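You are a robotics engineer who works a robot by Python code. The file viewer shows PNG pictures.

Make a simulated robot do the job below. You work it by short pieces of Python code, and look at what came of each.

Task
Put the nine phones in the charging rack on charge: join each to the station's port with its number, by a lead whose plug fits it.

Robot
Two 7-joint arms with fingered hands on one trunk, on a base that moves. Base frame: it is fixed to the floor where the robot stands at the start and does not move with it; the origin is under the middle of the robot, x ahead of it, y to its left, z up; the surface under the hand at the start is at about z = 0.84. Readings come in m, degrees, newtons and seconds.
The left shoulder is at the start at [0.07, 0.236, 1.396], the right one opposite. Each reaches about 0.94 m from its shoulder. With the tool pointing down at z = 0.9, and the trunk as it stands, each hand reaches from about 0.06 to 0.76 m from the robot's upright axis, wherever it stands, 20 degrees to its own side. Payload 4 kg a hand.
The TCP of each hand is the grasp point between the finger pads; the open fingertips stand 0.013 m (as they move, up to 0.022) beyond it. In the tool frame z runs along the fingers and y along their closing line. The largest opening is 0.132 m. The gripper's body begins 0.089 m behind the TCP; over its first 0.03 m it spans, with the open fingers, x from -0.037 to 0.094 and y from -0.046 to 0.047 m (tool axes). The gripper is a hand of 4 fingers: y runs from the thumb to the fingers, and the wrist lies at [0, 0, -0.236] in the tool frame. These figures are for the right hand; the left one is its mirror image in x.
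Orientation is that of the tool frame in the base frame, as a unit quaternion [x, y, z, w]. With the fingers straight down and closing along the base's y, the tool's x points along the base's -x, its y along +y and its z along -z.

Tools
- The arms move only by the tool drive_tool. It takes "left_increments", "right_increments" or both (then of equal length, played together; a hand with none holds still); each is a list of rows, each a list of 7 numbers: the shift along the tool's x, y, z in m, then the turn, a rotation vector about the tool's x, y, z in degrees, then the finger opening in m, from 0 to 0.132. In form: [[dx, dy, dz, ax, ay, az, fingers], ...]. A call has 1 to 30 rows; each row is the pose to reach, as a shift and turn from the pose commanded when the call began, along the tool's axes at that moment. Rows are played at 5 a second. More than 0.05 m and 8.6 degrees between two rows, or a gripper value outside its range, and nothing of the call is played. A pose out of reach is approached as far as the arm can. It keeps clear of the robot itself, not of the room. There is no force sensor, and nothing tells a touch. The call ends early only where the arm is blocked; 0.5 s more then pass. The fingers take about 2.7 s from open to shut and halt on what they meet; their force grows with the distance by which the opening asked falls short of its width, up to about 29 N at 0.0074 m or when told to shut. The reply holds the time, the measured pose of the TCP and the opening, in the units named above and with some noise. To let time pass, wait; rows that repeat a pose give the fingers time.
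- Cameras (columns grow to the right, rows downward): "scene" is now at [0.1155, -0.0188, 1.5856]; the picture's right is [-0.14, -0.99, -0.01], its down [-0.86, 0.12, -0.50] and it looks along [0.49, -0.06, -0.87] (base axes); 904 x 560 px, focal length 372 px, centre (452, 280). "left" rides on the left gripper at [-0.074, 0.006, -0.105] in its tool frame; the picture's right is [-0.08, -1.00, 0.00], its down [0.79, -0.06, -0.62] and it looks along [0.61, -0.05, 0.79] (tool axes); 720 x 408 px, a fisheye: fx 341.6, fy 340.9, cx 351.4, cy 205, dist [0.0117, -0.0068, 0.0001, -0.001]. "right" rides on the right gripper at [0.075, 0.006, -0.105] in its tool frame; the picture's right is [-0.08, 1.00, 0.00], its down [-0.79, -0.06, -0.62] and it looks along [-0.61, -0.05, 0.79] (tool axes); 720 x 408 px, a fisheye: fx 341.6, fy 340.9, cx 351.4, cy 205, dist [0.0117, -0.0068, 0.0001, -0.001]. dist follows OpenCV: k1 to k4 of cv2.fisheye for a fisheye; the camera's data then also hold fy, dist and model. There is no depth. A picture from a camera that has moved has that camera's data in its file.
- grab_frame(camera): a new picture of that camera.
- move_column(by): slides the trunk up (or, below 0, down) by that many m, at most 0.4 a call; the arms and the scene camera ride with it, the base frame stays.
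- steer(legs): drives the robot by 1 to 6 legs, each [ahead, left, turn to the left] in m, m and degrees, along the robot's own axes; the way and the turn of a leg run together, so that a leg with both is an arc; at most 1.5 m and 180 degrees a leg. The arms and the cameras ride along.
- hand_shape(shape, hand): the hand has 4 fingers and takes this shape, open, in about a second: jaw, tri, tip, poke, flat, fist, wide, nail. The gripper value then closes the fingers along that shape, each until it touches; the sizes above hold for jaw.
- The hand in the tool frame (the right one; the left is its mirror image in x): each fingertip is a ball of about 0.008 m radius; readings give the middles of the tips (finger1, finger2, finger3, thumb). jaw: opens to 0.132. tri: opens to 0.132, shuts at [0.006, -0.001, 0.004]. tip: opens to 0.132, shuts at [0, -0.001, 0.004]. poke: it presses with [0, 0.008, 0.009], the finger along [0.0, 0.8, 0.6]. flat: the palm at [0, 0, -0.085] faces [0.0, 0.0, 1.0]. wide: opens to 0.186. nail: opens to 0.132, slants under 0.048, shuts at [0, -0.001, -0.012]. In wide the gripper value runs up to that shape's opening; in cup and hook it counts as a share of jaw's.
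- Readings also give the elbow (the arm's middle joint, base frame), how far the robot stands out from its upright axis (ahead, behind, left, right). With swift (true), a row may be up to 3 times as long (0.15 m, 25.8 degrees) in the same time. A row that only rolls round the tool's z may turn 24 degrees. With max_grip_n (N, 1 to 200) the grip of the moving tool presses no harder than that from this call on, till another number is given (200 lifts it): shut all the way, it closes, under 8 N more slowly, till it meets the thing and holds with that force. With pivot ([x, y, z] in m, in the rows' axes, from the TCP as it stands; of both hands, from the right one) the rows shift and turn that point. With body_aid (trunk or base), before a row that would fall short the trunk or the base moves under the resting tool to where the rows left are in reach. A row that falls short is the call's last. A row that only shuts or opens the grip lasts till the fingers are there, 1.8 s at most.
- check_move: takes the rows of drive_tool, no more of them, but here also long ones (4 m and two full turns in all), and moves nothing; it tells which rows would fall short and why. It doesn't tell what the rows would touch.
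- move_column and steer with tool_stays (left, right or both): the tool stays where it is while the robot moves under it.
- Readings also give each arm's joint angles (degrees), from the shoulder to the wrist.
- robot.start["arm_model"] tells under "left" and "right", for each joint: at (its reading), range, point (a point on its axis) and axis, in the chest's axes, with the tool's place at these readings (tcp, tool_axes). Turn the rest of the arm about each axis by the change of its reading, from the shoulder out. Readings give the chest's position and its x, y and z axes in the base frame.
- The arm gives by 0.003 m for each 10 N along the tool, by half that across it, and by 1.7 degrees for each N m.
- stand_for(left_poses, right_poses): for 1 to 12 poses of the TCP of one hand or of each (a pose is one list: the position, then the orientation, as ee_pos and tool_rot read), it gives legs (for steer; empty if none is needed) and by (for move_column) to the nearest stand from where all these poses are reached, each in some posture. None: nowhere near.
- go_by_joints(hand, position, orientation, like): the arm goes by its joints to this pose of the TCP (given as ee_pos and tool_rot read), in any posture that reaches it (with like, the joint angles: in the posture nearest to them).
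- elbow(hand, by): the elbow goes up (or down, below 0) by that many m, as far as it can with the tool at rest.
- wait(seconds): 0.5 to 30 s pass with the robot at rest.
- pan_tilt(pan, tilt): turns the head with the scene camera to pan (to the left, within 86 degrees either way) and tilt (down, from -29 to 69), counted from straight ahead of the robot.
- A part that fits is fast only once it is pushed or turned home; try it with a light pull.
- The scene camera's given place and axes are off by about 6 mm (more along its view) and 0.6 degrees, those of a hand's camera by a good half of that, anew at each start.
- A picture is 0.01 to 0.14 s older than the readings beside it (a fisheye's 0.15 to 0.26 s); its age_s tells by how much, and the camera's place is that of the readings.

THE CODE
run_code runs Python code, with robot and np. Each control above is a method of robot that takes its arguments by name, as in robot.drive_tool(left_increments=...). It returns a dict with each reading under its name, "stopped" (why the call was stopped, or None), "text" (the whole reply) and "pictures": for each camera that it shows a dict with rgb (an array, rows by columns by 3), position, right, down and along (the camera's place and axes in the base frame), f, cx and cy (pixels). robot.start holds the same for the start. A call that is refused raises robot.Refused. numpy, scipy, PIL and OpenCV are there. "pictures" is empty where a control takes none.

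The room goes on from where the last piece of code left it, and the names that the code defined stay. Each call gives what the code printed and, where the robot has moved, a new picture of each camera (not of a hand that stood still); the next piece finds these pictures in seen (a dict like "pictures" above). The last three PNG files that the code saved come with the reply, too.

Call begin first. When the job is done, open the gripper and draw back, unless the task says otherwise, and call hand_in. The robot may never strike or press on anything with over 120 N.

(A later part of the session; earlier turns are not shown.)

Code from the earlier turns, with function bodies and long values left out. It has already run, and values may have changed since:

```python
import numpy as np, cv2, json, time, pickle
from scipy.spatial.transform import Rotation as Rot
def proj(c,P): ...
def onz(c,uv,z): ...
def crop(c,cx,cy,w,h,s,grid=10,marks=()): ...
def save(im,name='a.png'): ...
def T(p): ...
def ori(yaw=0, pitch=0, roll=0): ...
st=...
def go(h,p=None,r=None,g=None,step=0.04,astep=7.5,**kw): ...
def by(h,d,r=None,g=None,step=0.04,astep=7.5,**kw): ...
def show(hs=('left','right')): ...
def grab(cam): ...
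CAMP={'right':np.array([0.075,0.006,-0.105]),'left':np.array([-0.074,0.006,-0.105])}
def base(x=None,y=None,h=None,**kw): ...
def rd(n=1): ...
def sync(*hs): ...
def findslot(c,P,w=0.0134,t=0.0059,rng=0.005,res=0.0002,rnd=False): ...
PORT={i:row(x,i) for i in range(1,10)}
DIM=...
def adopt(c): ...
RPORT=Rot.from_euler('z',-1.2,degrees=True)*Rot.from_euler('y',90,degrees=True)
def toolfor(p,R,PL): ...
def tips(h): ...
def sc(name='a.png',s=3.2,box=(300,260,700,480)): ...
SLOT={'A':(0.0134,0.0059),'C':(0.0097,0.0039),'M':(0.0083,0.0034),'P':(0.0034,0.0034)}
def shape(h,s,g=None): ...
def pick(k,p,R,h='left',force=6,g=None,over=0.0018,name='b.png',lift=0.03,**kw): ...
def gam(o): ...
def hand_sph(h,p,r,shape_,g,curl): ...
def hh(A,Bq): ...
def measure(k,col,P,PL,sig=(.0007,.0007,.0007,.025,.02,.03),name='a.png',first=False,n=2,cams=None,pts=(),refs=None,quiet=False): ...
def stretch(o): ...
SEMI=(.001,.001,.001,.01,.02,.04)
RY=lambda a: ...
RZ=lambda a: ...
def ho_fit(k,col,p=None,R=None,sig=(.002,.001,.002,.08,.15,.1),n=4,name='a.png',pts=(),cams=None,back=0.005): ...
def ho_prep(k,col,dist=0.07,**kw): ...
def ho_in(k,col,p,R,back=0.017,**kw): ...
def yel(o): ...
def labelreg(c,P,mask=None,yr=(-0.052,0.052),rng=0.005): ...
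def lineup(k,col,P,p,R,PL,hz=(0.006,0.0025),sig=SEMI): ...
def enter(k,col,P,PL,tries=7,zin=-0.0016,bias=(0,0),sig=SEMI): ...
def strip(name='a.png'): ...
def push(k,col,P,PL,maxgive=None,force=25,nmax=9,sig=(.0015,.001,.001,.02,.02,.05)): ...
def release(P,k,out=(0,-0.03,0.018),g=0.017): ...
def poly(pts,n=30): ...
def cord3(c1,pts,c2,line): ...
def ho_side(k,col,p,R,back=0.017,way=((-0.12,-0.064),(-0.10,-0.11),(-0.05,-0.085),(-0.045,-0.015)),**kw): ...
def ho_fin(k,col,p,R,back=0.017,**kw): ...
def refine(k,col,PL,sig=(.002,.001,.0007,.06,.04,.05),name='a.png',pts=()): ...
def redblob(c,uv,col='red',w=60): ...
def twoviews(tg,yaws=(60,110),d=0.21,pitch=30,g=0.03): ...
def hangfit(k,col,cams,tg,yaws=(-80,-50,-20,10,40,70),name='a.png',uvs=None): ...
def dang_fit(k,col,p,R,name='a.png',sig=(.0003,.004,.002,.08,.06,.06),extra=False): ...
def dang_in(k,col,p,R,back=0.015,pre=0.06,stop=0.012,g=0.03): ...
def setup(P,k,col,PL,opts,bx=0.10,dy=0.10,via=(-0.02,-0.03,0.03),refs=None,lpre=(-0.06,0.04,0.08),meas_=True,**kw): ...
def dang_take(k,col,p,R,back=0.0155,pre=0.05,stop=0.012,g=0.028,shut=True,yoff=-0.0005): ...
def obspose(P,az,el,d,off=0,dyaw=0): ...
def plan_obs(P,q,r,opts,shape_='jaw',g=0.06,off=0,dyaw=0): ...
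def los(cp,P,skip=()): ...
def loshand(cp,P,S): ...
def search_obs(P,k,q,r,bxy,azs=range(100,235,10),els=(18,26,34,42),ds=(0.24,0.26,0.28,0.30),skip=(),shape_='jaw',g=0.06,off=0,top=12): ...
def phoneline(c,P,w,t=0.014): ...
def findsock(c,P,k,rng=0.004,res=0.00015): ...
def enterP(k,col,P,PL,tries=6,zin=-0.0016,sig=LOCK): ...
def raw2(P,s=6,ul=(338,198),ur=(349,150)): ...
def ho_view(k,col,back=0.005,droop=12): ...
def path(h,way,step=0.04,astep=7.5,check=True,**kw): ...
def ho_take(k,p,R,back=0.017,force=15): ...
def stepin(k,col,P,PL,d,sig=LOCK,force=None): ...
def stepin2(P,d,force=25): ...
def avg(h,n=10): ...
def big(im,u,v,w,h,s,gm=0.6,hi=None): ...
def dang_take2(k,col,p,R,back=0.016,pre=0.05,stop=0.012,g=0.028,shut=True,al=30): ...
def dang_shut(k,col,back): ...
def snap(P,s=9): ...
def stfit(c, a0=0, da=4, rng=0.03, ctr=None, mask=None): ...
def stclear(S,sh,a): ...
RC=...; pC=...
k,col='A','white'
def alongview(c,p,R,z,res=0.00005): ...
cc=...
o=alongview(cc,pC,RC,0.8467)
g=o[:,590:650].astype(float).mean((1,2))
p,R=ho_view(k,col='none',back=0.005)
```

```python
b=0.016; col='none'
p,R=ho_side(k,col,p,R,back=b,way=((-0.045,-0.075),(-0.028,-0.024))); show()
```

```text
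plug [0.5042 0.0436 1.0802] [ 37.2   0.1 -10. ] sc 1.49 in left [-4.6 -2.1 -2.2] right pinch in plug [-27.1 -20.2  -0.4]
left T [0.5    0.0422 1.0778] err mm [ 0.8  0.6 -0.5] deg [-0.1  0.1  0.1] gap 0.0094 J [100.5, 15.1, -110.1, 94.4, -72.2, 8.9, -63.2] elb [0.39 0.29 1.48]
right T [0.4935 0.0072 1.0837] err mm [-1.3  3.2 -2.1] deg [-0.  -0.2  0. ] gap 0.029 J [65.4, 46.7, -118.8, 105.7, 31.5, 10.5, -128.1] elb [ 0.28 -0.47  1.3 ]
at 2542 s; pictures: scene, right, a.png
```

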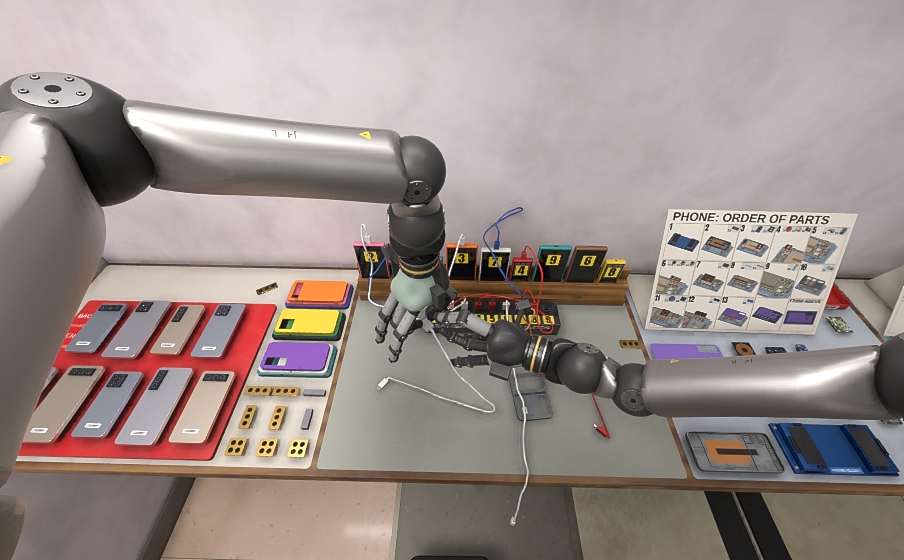

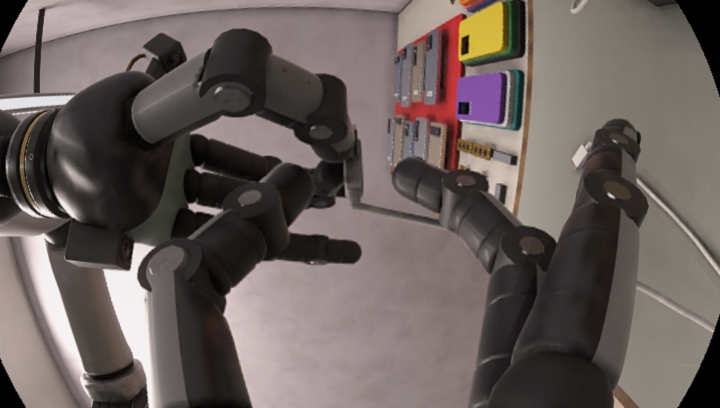

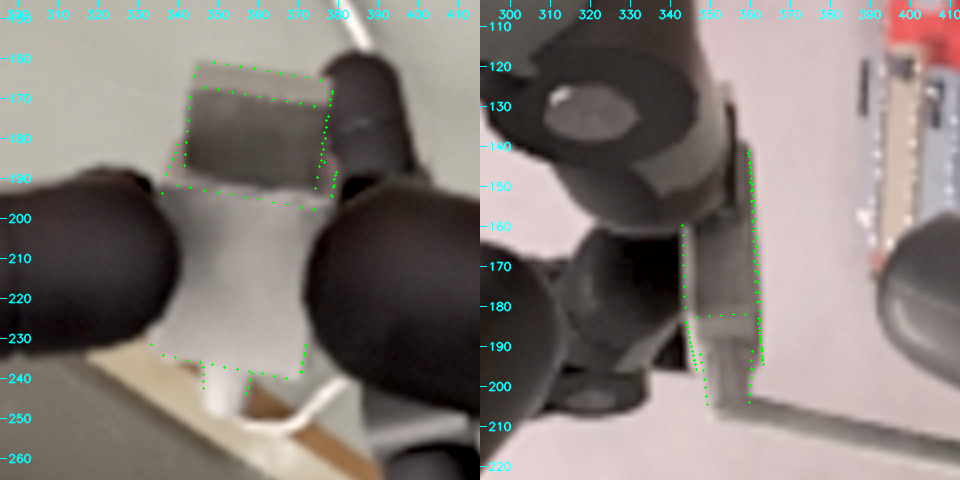

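```python
p,R=ho_fin(k,col,p,R,back=b); show(); print(tips('left'))
```

```text
plug [0.5044 0.0435 1.0806] [38.7  0.3 -9.6] sc 1.51 in left [-4.8 -2.4 -2.5] right pinch in plug [-16.6   1.3  -1.2]
left T [0.4999 0.0422 1.0778] err mm [ 0.7  0.5 -0.5] deg [-0.1  0.1  0.1] gap 0.0094 J [100.5, 15.1, -110.1, 94.5, -72.2, 8.9, -63.2] elb [0.39 0.29 1.48]
right T [0.4889 0.0299 1.08  ] err mm [-0.7  0.1 -0.8] deg [ 0.3  0.2 -0.2] gap 0.0272 J [63.9, 43.8, -118.0, 105.4, 31.9, 7.6, -129.1] elb [ 0.29 -0.46  1.29]
(0.0094, [[-22, 77, 5], [0, 12, -11], [22, 79, 5], [0, -16, -12]])
at 2543 s; pictures: scene, right, a.png
```

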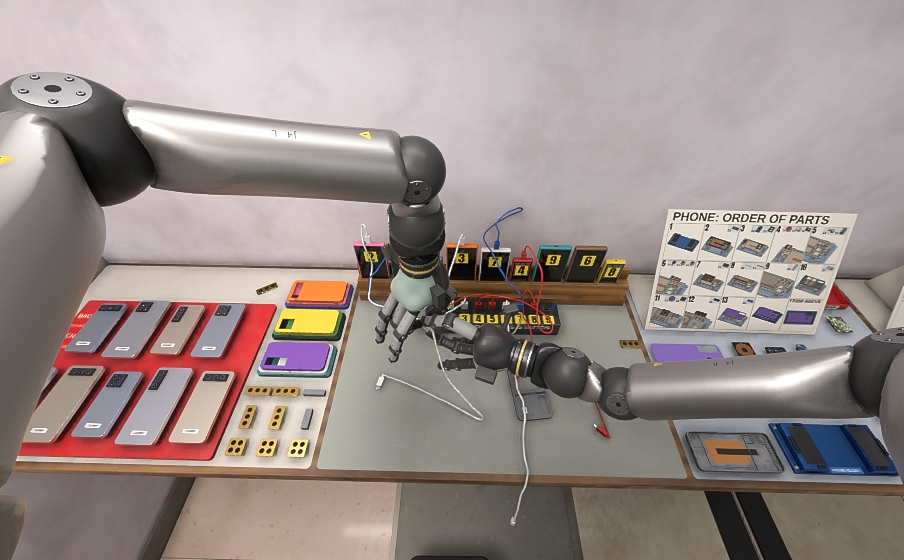

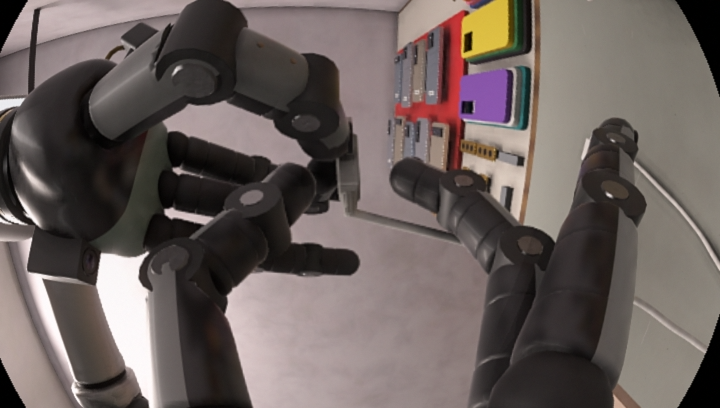

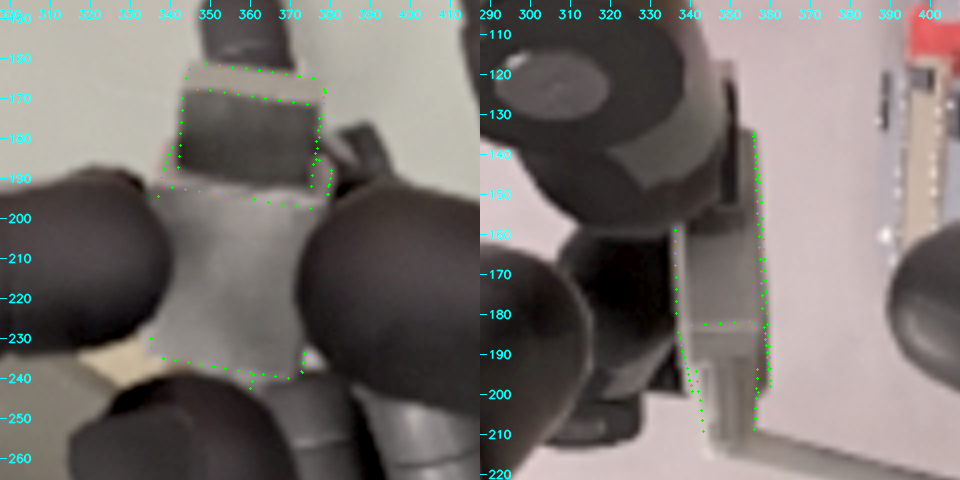

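```python
PL=ho_take(k,p,R,back=b)
if PL is not None: PL=refine(k,col,PL,sig=(.002,.001,.001,.1,.05,.02))
show()
```

```text
(0.0062, [[22, 84, 1], [0, 12, 4], [-23, 83, 2], [0, -8, 3]])
sc 0.62 pinch/plug [-14.9   0.2   2.7] turn [8.  0.5 0.1] axis in tool [ 0.47 -0.03  0.88]
left T [0.5331 0.1079 1.1183] err mm [1.6 2.5 1.3] deg [-0.1  0.1  0. ] gap 0.033 J [107.4, 21.9, -114.5, 93.6, -71.4, 15.0, -71.4] elb [0.37 0.33 1.51]
right T [0.4898 0.0294 1.0821] err mm [-1.   0.  -0.1] deg [ 0.3  0.1 -0.1] gap 0.0058 J [64.0, 43.9, -117.9, 105.3, 31.8, 7.7, -128.9] elb [ 0.29 -0.46  1.29]
at 2552 s; pictures: scene, right, left, a.png
```

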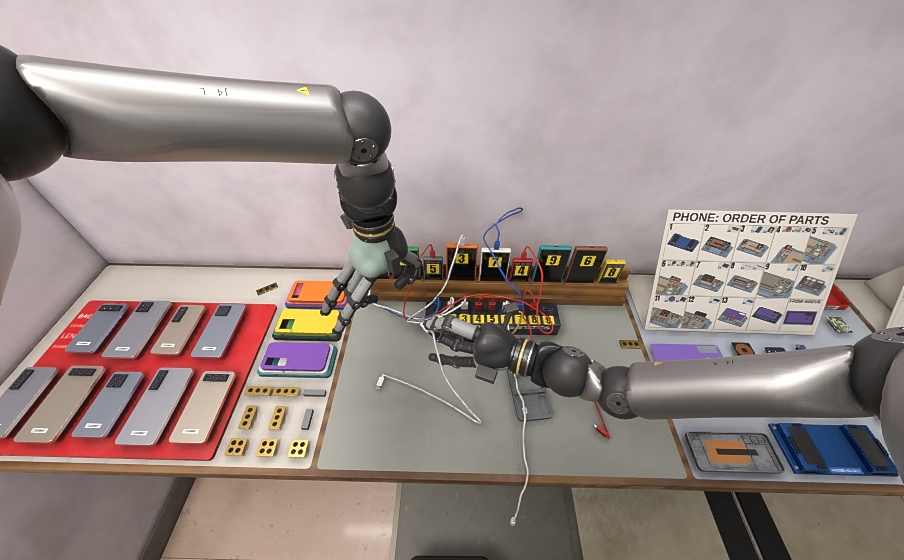

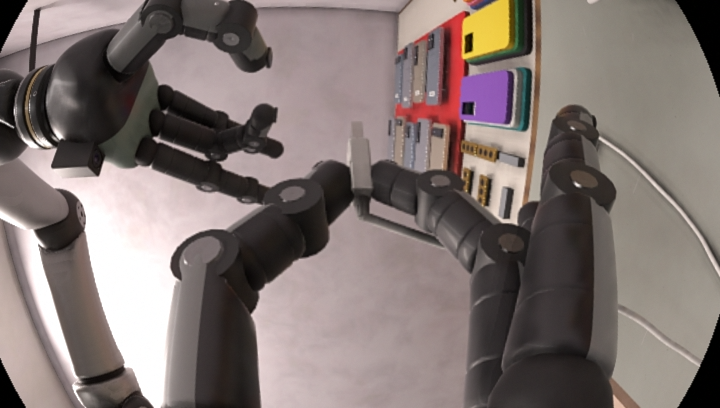

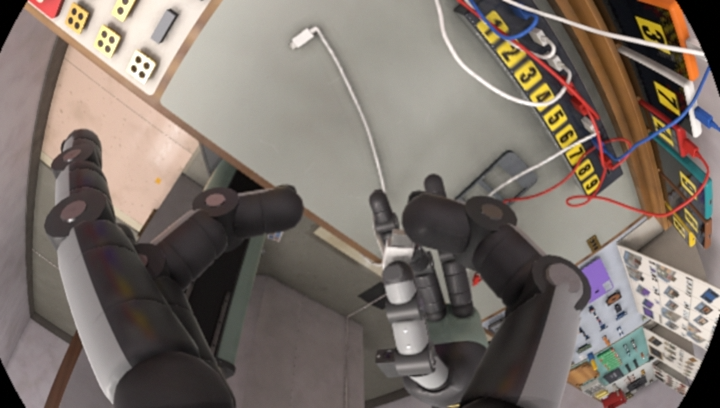

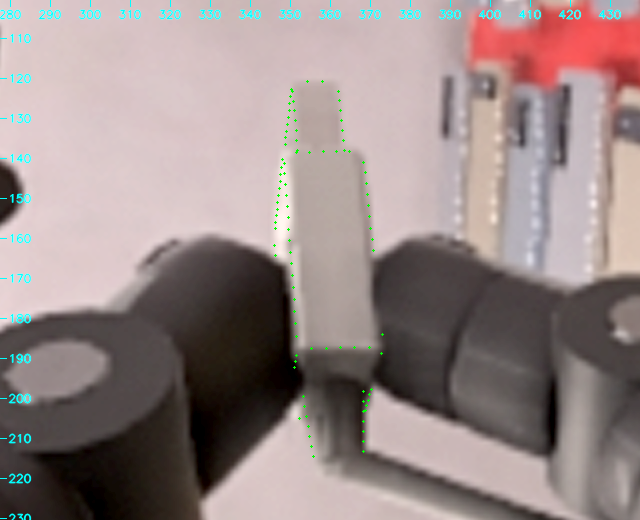

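```python
sync('left'); by('left',[0.01,0.02,0.05]); go('left',[0.60,0.02,1.17],ori(120,-15),step=0.03)
cL=look('left'); cS=grab('scene'); G=np.array([0.675,-0.22,0.93])
save(np.hstack([stretch(crop(cc,*proj(cc,G),w,w,640/w,10)) for cc,w in ((cS,100),(cL,170))]),'a.png')
```

```text
at 2556 s; pictures: scene, left, a.png
```

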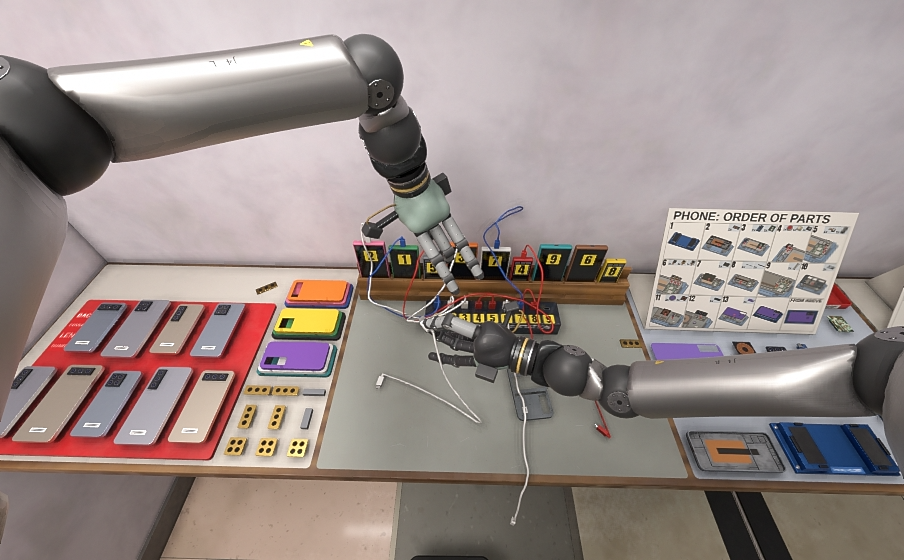

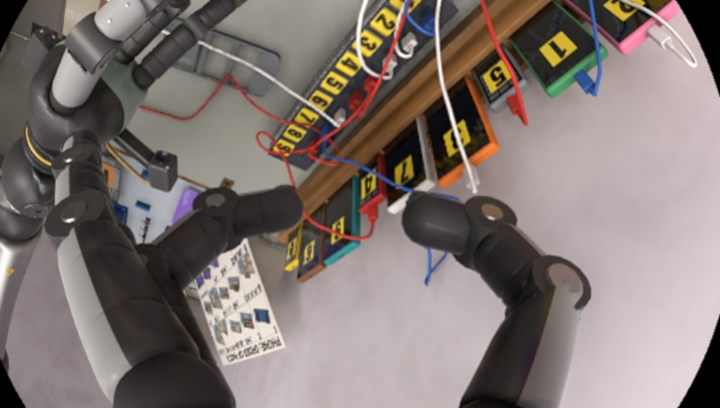

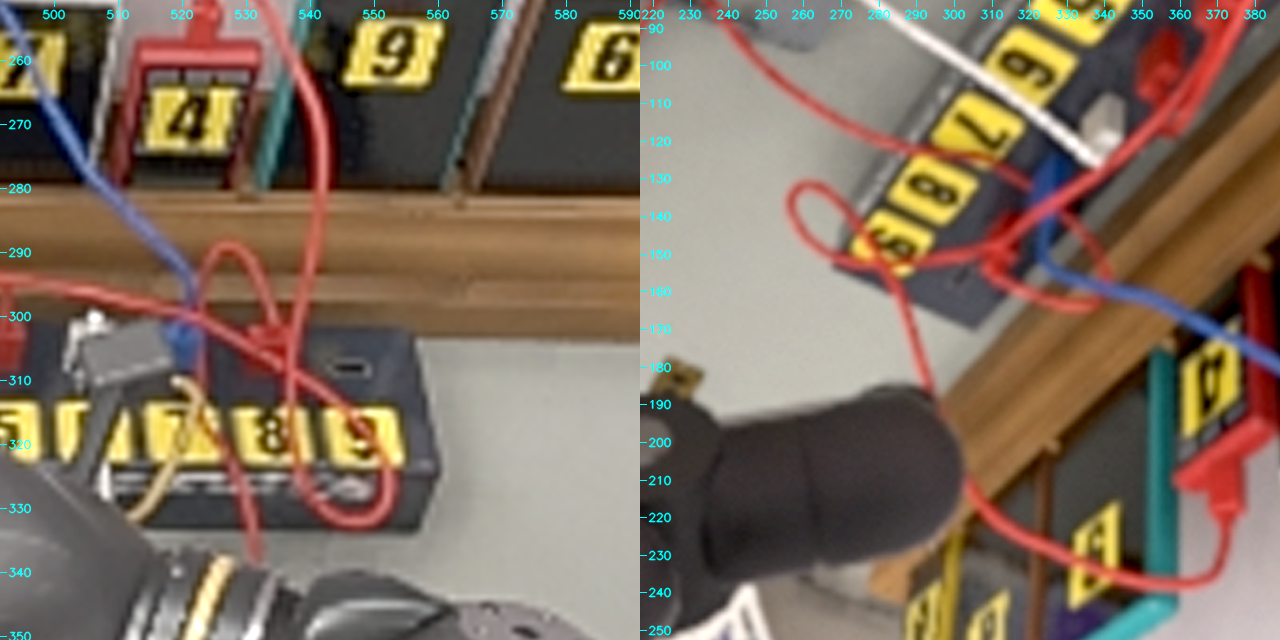

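```python
Xa=cord3(cS,[(505,296),(522,300),(535,307),(546,315),(552.5,325)],cL,[(360,112),(345,127),(325,140),(310,149),(290,153),(272,152),(261,146),(257,136)]); print(Xa)
Xb=cord3(cS,[(547,332),(539,327),(536.5,316),(538.5,300),(542,280),(540,262),(533,250)],cL,[(257,136),(262,131),(272,140),(283,155),(290,175),(296,195),(305,215),(325,229),(350,236),(368,236)]); print(Xb)
X8=cord3(cS,[(534,300),(531,292),(527,289)],cL,[(310,152),(318,160),(333,164),(341,157)]); X8b=cord3(cS,[(527,289),(523,298),(523.5,312),(528,325),(531.5,337)],cL,[(341,157),(335,145),(320,132),(305,125),(285,122),(262,112),(245,98)]); print(X8,X8b)
st.cords[4]=poly([tuple(x) for x in np.vstack([Xa,Xb])],6); st.cords[8]=poly([tuple(x) for x in np.vstack([X8,X8b])],6)
P=PORT[9]+[0.0,0.004,0]; st.Rt=Rot.from_euler('z',1.2,degrees=True)*Rot.from_euler('y',-2,degrees=True)*RPORT
q,r=toolfor(P+[0,0,DIM[k]['l']+0.015],st.Rt,PL); print(q)
for n_ in (4,8):
    C=(st.cords[n_],np.full(len(st.cords[n_]),0.0015))
    print(n_,[hh(hand_sph('right',q+[0,0,dz],r,'tip',0.003,1),C) for dz in (0.04,0,-0.015,-0.025)],hh(hand_sph('right',q-[0,0,0.025],r,'tip',0.0135,None),C))
search_obs(P,k,q,r,(0.10,P[1]+0.10),azs=range(110,240,10),els=(20,28,36,44),ds=(0.26,0.28,0.30))
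```

```text
[[ 0.654  -0.1249  0.9745]
 [ 0.6604 -0.1668  0.949 ]
 [ 0.6778 -0.2079  0.9019]
 [ 0.7237 -0.2605  0.8084]
 [ 0.6249 -0.2415  0.9025]]
[[ 0.6153 -0.2298  0.8878]
 [ 0.611  -0.2056  0.9145]
 [ 0.6277 -0.199   0.9344]
 [ 0.6506 -0.2019  0.9641]
 [ 0.6755 -0.2066  1.0046]
 [ 0.7127 -0.2045  1.0244]
 [ 0.7517 -0.1942  1.0246]]
[[ 0.6886 -0.2049  0.917 ]
 [ 0.7126 -0.2006  0.9179]
 [ 0.7055 -0.1866  0.935 ]] [[ 0.7212 -0.1909  0.9129]
 [ 0.7054 -0.1821  0.9042]
 [ 0.6722 -0.181   0.8902]
 [ 0.6286 -0.1852  0.8971]
 [ 0.597  -0.1895  0.8941]]
[ 0.6871 -0.2442  0.9317]
4 [34, 26, 18, 11] 11
8 [50, 26, 25, 27] 28
az el d hands env los_hand los_env cord los_cord sin ik
(110, 20, 0.3, 97, 17, 13, 4, -5, 4, np.float64(0.24), (0.0, 42))
(110, 28, 0.26, 58, 18, 12, 4, 14, 3, np.float64(0.24), (0.0, 38))
(110, 36, 0.26, 55, 34, 10, 5, 15, 1, np.float64(0.24), (0.0, 30))
(110, 44, 0.26, 50, 31, 8, 4, 13, 13, np.float64(0.24), (0.0, 25))
(120, 20, 0.26, 48, 13, 13, 5, -2, 9, np.float64(0.4), (0.0, 42))
(120, 28, 0.26, 45, 23, 11, 6, 11, 10, np.float64(0.4), (0.0, 37))
(120, 36, 0.26, 43, 37, 9, 7, 4, 13, np.float64(0.4), (0.0, 29))
(120, 44, 0.26, 39, 49, 7, 8, 11, 14, np.float64(0.4), (0.0, 24))
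(130, 20, 0.26, 35, 34, 12, 5, 22, 15, np.float64(0.56), (0.0, 37))
(130, 28, 0.26, 32, 38, 10, 6, 5, 15, np.float64(0.56), (0.0, 35))
(130, 36, 0.26, 31, 45, 8, 7, -9, 10, np.float64(0.56), (0.0, 28))
(130, 44, 0.26, 28, 54, 6, 9, 0, 5, np.float64(0.56), (0.0, 24))
(140, 20, 0.26, 23, 41, 11, 5, 30, 10, np.float64(0.69), (0.0, 34))
(140, 28, 0.26, 21, 55, 10, 6, 16, 3, np.float64(0.69), (0.0, 31))
(140, 36, 0.26, 21, 58, 7, 7, 8, 0, np.float64(0.69), (0.0, 26))
(140, 44, 0.26, 18, 63, 5, 9, 11, 1, np.float64(0.69), (0.0, 23))
(150, 20, 0.28, 31, 67, 11, 5, 52, 0, np.float64(0.81), (0.0, 31))
(150, 28, 0.28, 34, 78, 9, 6, 50, 4, np.float64(0.81), (0.0, 25))
(150, 36, 0.28, 32, 89, 7, 7, 43, 9, np.float64(0.81), (0.0, 23))
(150, 44, 0.28, 30, 93, 4, 9, 41, 12, np.float64(0.81), (0.0, 22))
(160, 20, 0.28, 21, 78, 10, 5, 56, 9, np.float64(0.9), (0.0, 20))
(160, 28, 0.28, 27, 88, 9, 6, 63, 14, np.float64(0.9), (0.0, 21))
(160, 36, 0.28, 28, 97, 6, 7, 63, 19, np.float64(0.9), (0.0, 21))
(160, 44, 0.28, 25, 104, 3, 9, 59, 21, np.float64(0.9), (0.0, 21))
(170, 44, 0.28, 24, 112, 3, 9, 65, 24, np.float64(0.96), (0.0, 19))
(190, 20, 0.28, 31, 78, 10, 5, 68, 12, np.float64(1.0), (0.0044, 0))
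(190, 28, 0.26, 15, 78, 7, 6, 51, 18, np.float64(1.0), (0.0, 5))
(200, 28, 0.28, 31, 94, 4, 6, 80, 23, np.float64(0.97), (0.0186, 0))
(200, 36, 0.28, 27, 101, 5, 7, 83, 24, np.float64(0.97), (0.0, 2))
(230, 20, 0.26, 20, 64, 11, 5, 79, 24, np.float64(0.72), (0.3052, 0))
(230, 28, 0.28, 26, 60, 5, 6, 101, 24, np.float64(0.72), (0.2481, 0))
at 2556 s; pictures: none, as the robot has not moved
```

```python
Xa[3]=[0.652,-0.230,0.903]; st.cords[4]=poly([tuple(x) for x in np.vstack([Xa,Xb])],6)
C=(st.cords[4],np.full(len(st.cords[4]),0.0015)); print([hh(hand_sph('right',q+[0,0,dz],r,'tip',0.003,1),C) for dz in (0.04,0,-0.015,-0.025)],loshand(obspose(P+[0,0,0.012],157,33,0.28)[0]+T(obspose(P+[0,0,0.012],157,33,0.28)[1].apply(CAMP['left'])),P,C))
pl,rl=obspose(P+[0,0,0.012],157,33,0.28); print(pl)
sync(); go('right',[0.52,-0.15,1.08],r,step=0.025,astep=6); go('right',[0.58,-0.29,1.05],r,step=0.025)
go('left',[0.53,-0.04,1.14],rl,step=0.03); shape('left','jaw',0.06)
print(base(0.10,P[1]+0.09,0,tool_stays='both')); sync()
path('right',[(q+[-0.015,-0.03,0.06],r,None),(q+[0,-0.005,0.02],r,None)],step=0.012)
sc('a.png',s=4,box=(280,270,580,500)); show()
```

```text
[34, 26, 18, 11] 6
[ 0.5665 -0.1857  0.9773]
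[ 0.0997 -0.1461  0.1   ]
left T [ 0.5301 -0.035   1.1377] err mm [-0.8 -0.7 -0.7] deg [0. 0. 0.] gap 0.0598 J [104.8, 37.5, -101.2, 137.9, -75.8, -12.4, 76.3] elb [0.45 0.27 1.49]
right T [ 0.6892 -0.2519  0.9514] err mm [ 2.  -2.8 -0.3] deg [ 0.3 -0.2  0.1] gap 0.006 J [84.6, 30.4, -116.9, 75.3, -40.5, 23.6, -47.0] elb [ 0.48 -0.53  1.38]
at 2575 s; pictures: scene, right, left, a.png
```

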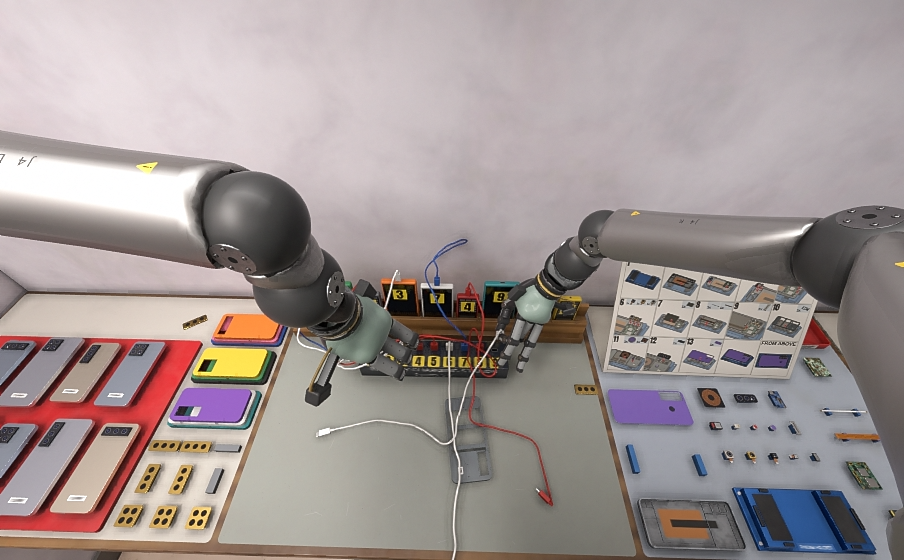

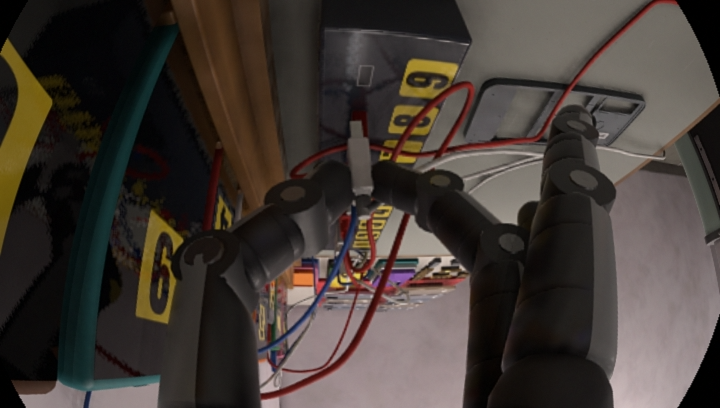

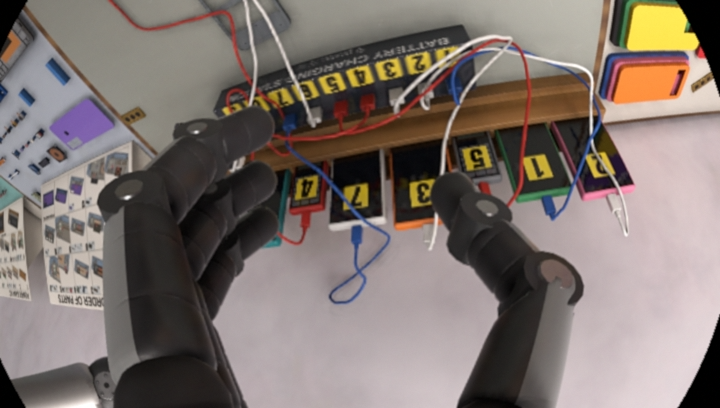

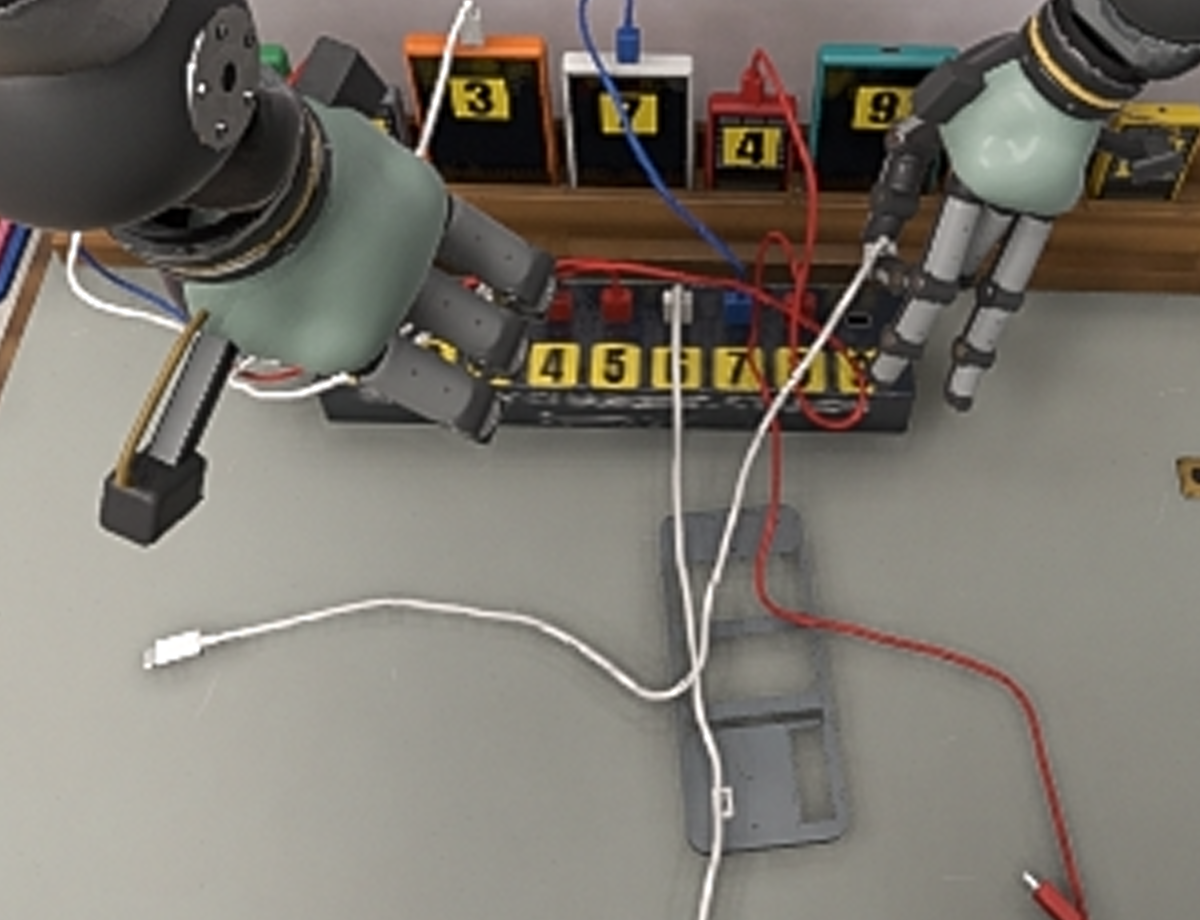

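```python
go('right',q,r,step=0.008)
path('left',[(pl+[-0.02,0.04,0.07],rl,None),(pl+[0,0,0.02],rl,None),(pl,rl,None)],step=0.015); adopt(look('right'))
rd(); cams=[grab(h,2) for h in ('left','right')]
save(np.hstack([stretch(crop(cc,*proj(cc,P+[0,0,0.012]),w,w,600/w,10)) for cc,w in zip(cams,(90,130))]),'b.png')
print([findslot(cc,P,*SLOT['A'],rng=0.007) for cc in cams]); show()
```

```text
[(array([ 0.6789, -0.2404,  0.888 ]), 0.6323490142822266), (array([ 0.6806, -0.2448,  0.888 ]), 0.5761472582817078)]
left T [ 0.5655 -0.1885  0.9768] err mm [-1.  -2.8 -0.5] deg [ 0.3 -0.  -0. ] gap 0.0598 J [86.7, 7.6, -112.4, 105.3, -63.1, -27.5, 71.5] elb [0.51 0.11 1.39]
right T [ 0.688  -0.2463  0.9323] err mm [ 0.6 -0.1  0.3] deg [ 0.  -0.  -0.1] gap 0.006 J [82.5, 28.9, -117.0, 73.3, -39.3, 23.1, -47.4] elb [ 0.48 -0.52  1.36]
at 2582 s; pictures: scene, right, left, b.png
```

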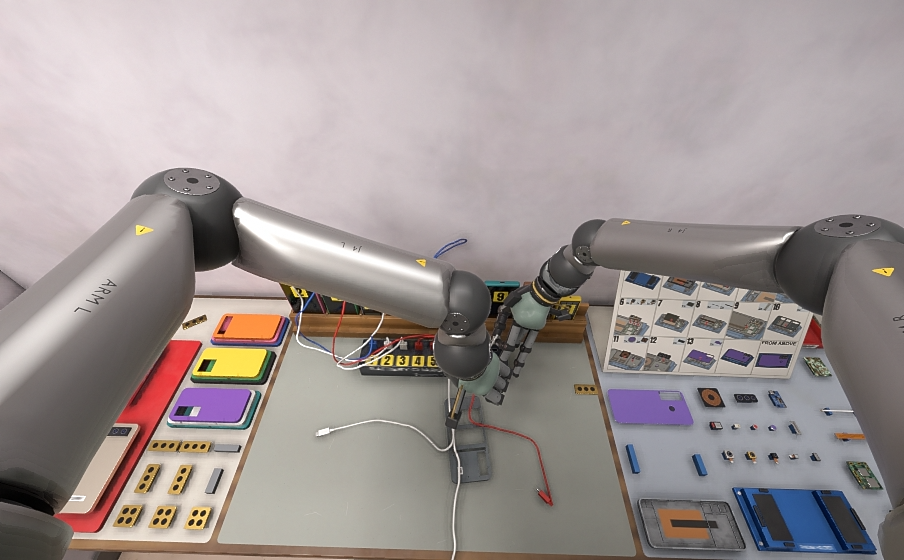

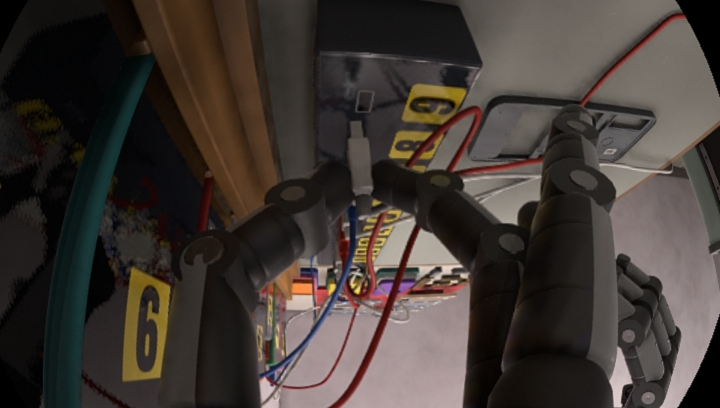

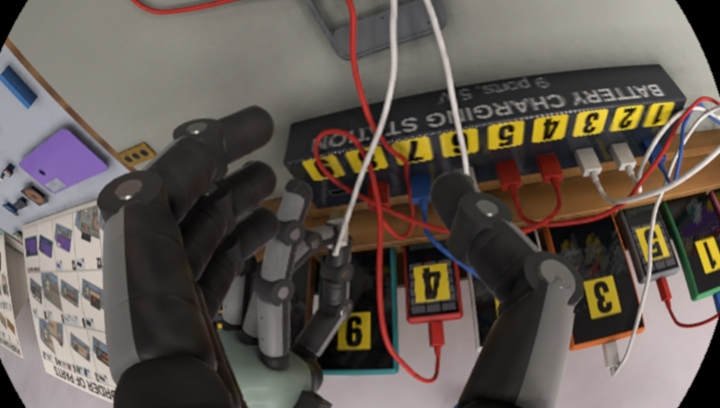

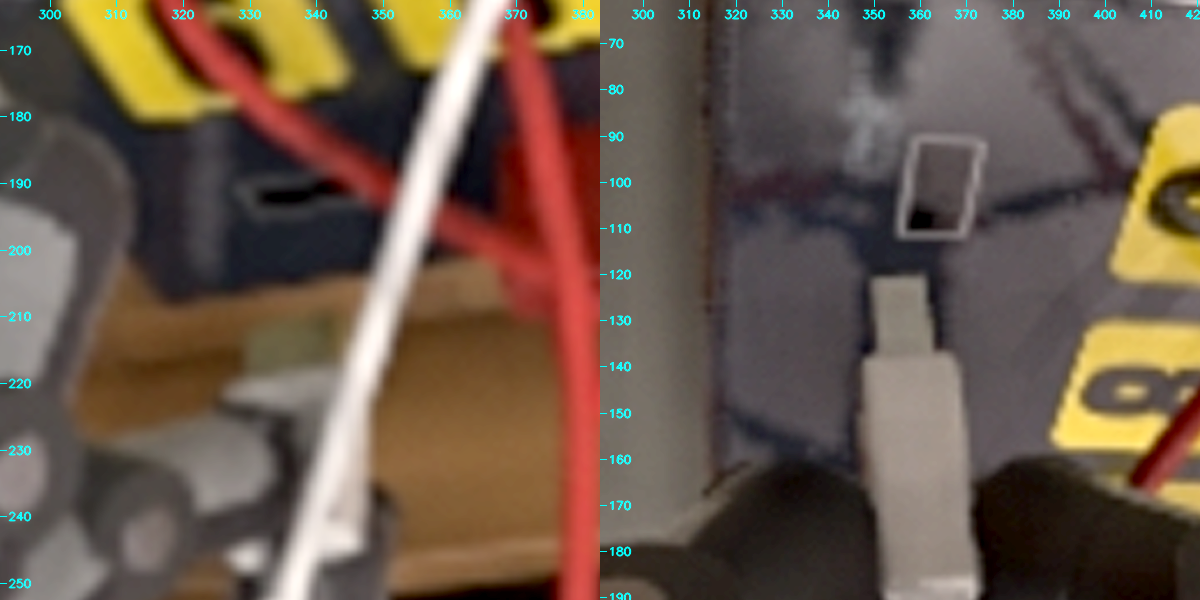

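```python
Q=np.array([onz(cams[1],np.array(uv),0.888) for uv in [(358.3,90.3),(374,91.5),(369.8,112),(355.3,111.5)]]); print(np.round(Q,4),Q.mean(0))
for a_,b_ in ((0,3),(1,2)): d=Q[b_]-Q[a_]; print(np.degrees(np.arctan2(d[1],d[0]))-90,np.linalg.norm(d))
print('labels',stfit(cams[0],1,3,0.012))
P=np.array([0.6802,-0.2430,0.888]); PORT9N=P.copy()
_labelreg=labelreg; _findslot=findslot
QL=_findslot(cams[0],P,*SLOT['A'],rng=0.005)[0]; QR=Q.mean(0); print(QL,QR)
def labelreg(c,P,mask=None,**kw): return P-QL,0.99
def findslot(c,Pq,w,t,**kw): return (QR if c['name']=='right' else QL),0.99
PL0=PL
p,R,PL=measure(k,col,P,PL0,sig=(.0015,.002,.001,.12,.04,.08),first=True,n=4,cams=cams)
labelreg=_labelreg; findslot=_findslot
```

```text
[[ 0.6838 -0.2519  0.888 ]
 [ 0.6771 -0.2516  0.888 ]
 [ 0.6772 -0.2376  0.888 ]
 [ 0.6839 -0.2376  0.888 ]] [ 0.6805 -0.2447  0.888 ]
-0.3204250138304161 0.014321478185748625
-0.6033940971719431 0.013985268591052659
labels (0.8355947732925415, array([-0.006,  0.005]), np.float64(0.25))
[ 0.6788 -0.2404  0.888 ] [ 0.6805 -0.2447  0.888 ]
l 0.99 [ 1.4 -2.6] r 0.99 [-0.3  1.7]  | sc 1.78 tip [ 4.8 -1.7 16.9] rot [-1.4 -1.4  4.4] pinch/plug [-15.4  -1.    3.4] give [ 0.6 -0.1  0.3]
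at 2582 s; pictures: a.png
```

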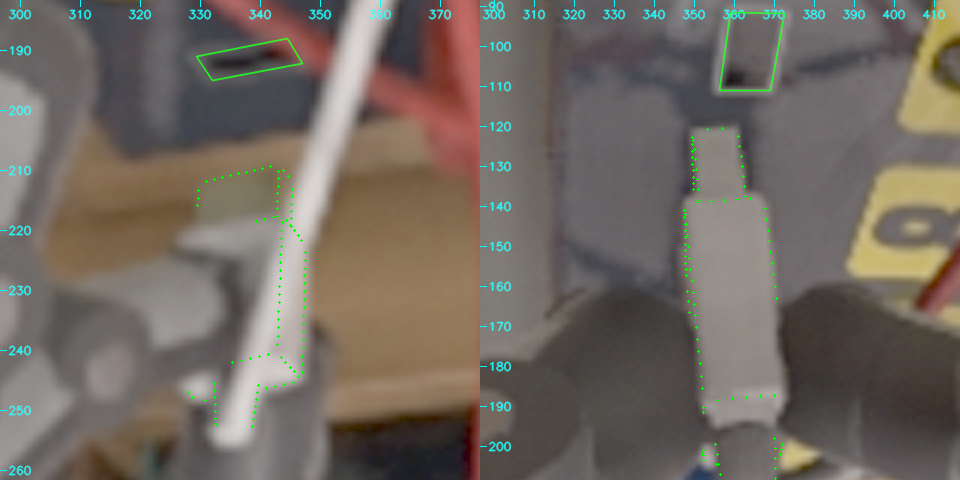

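```python
st.Rt=Rot.from_euler('z',0.5,degrees=True)*Rot.from_euler('y',-2,degrees=True)*RPORT
p,R,PL=lineup(k,col,P,p,R,PL,hz=(0.008,0.003)); strip('b.png'); save(gam(st.ov),'a.png')
```

```text
du [-0.5 -0.5] l 0.80 [ 2.2 -2.5] r 0.68 [-0.5  1.9]  | sc 1.66 tip [ 0.4 -0.2  7.5] rot [ 0.5 -0.2 -0.2] pinch/plug [-15.5  -1.3   3.3] give [ 0.5 -0.5 -0.1]
du [-0.4 -0.9] l 0.69 [ 2.7 -2.8] r 0.64 [-0.3  1.6]  | sc 1.50 tip [-0.2  1.4  3. ] rot [ 0.2 -0.1 -0.5] pinch/plug [-15.5  -1.9   3.2] give [-0.3  0.5 -0.9]
at 2584 s; pictures: scene, right, b.png, a.png
```

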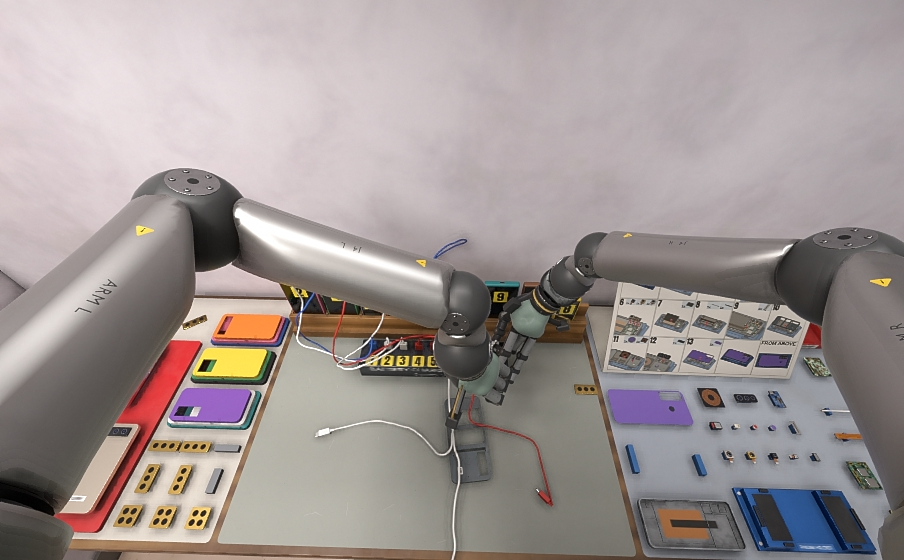

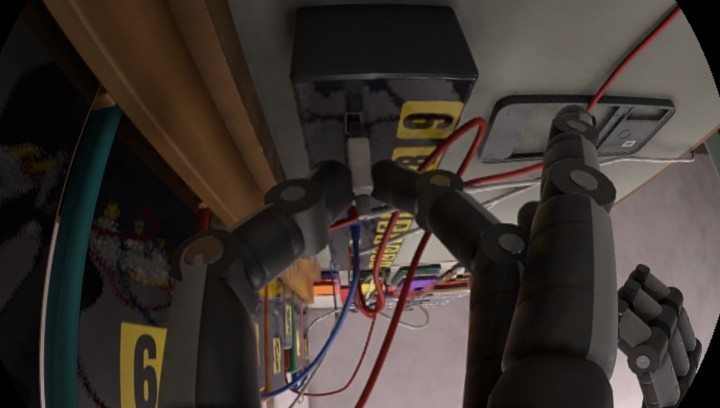

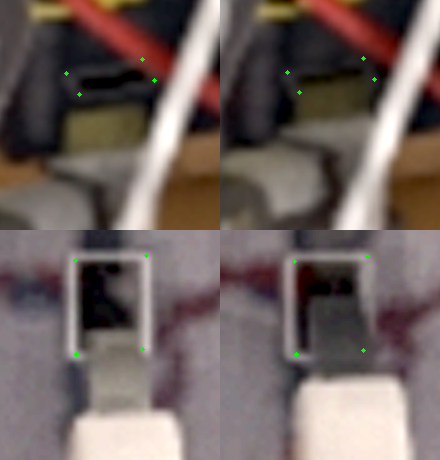

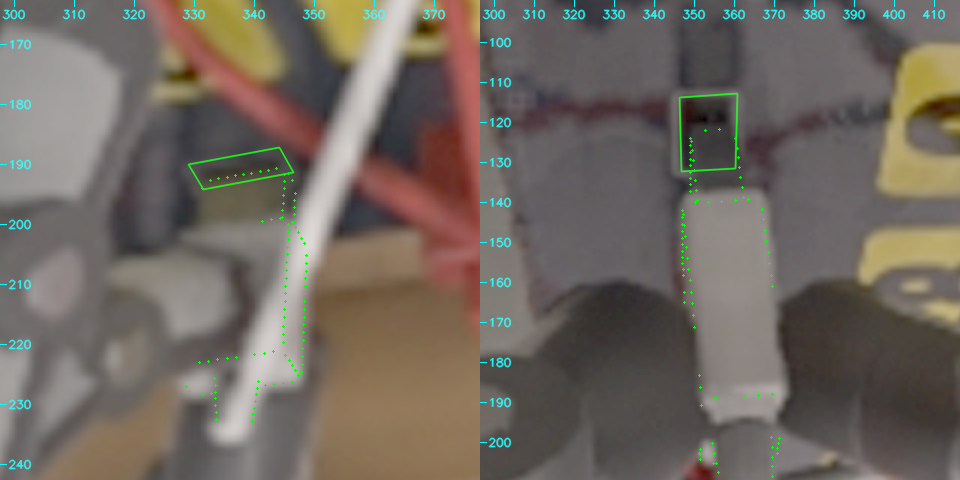

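```python
st.ims=[]
by('right',[0.0005,-0.0007,-0.0022]); snap(P,8)
strip('b.png')
```

```text
give [ 0.7  0.5 -1.2] z 915.0
at 2585 s; pictures: scene, b.png
```

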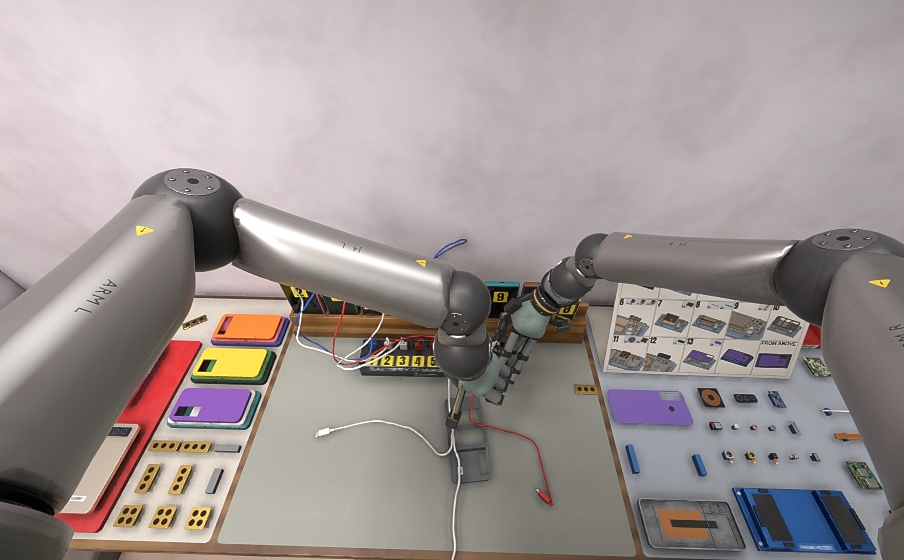

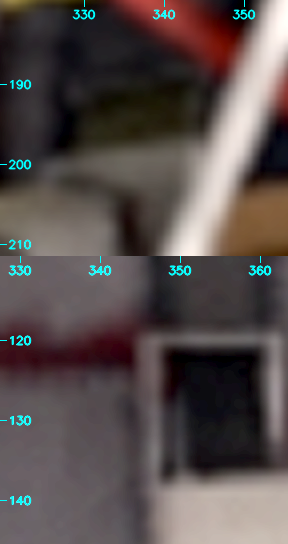

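```python
by('right',[0.0002,0.0003,-0.0015]); snap(P,8)
by('right',[0,0,-0.0015]); snap(P,8)
by('right',[0,0,-0.0015]); snap(P,8)
strip('b.png'); p,R,PL2=measure(k,col,P,PL,sig=SEMI,n=2)
```

```text
give [-0.4  0.1 -0.1] z 914.6
give [-0.1  0.2  0.2] z 913.4
give [ 0.1 -1.7  0.5] z 912.2
du [-2.  -2.1] l 0.49 [ 1.4 -2.6] r 0.66 [-0.1  2.6]  | sc 1.60 tip [ 0.2  0.9 -2.4] rot [ 4.1  0.8 -0.7] pinch/plug [-15.8  -1.5   3.4] give [ 0.1 -1.6  0.5]
at 2589 s; pictures: scene, b.png, a.png
```

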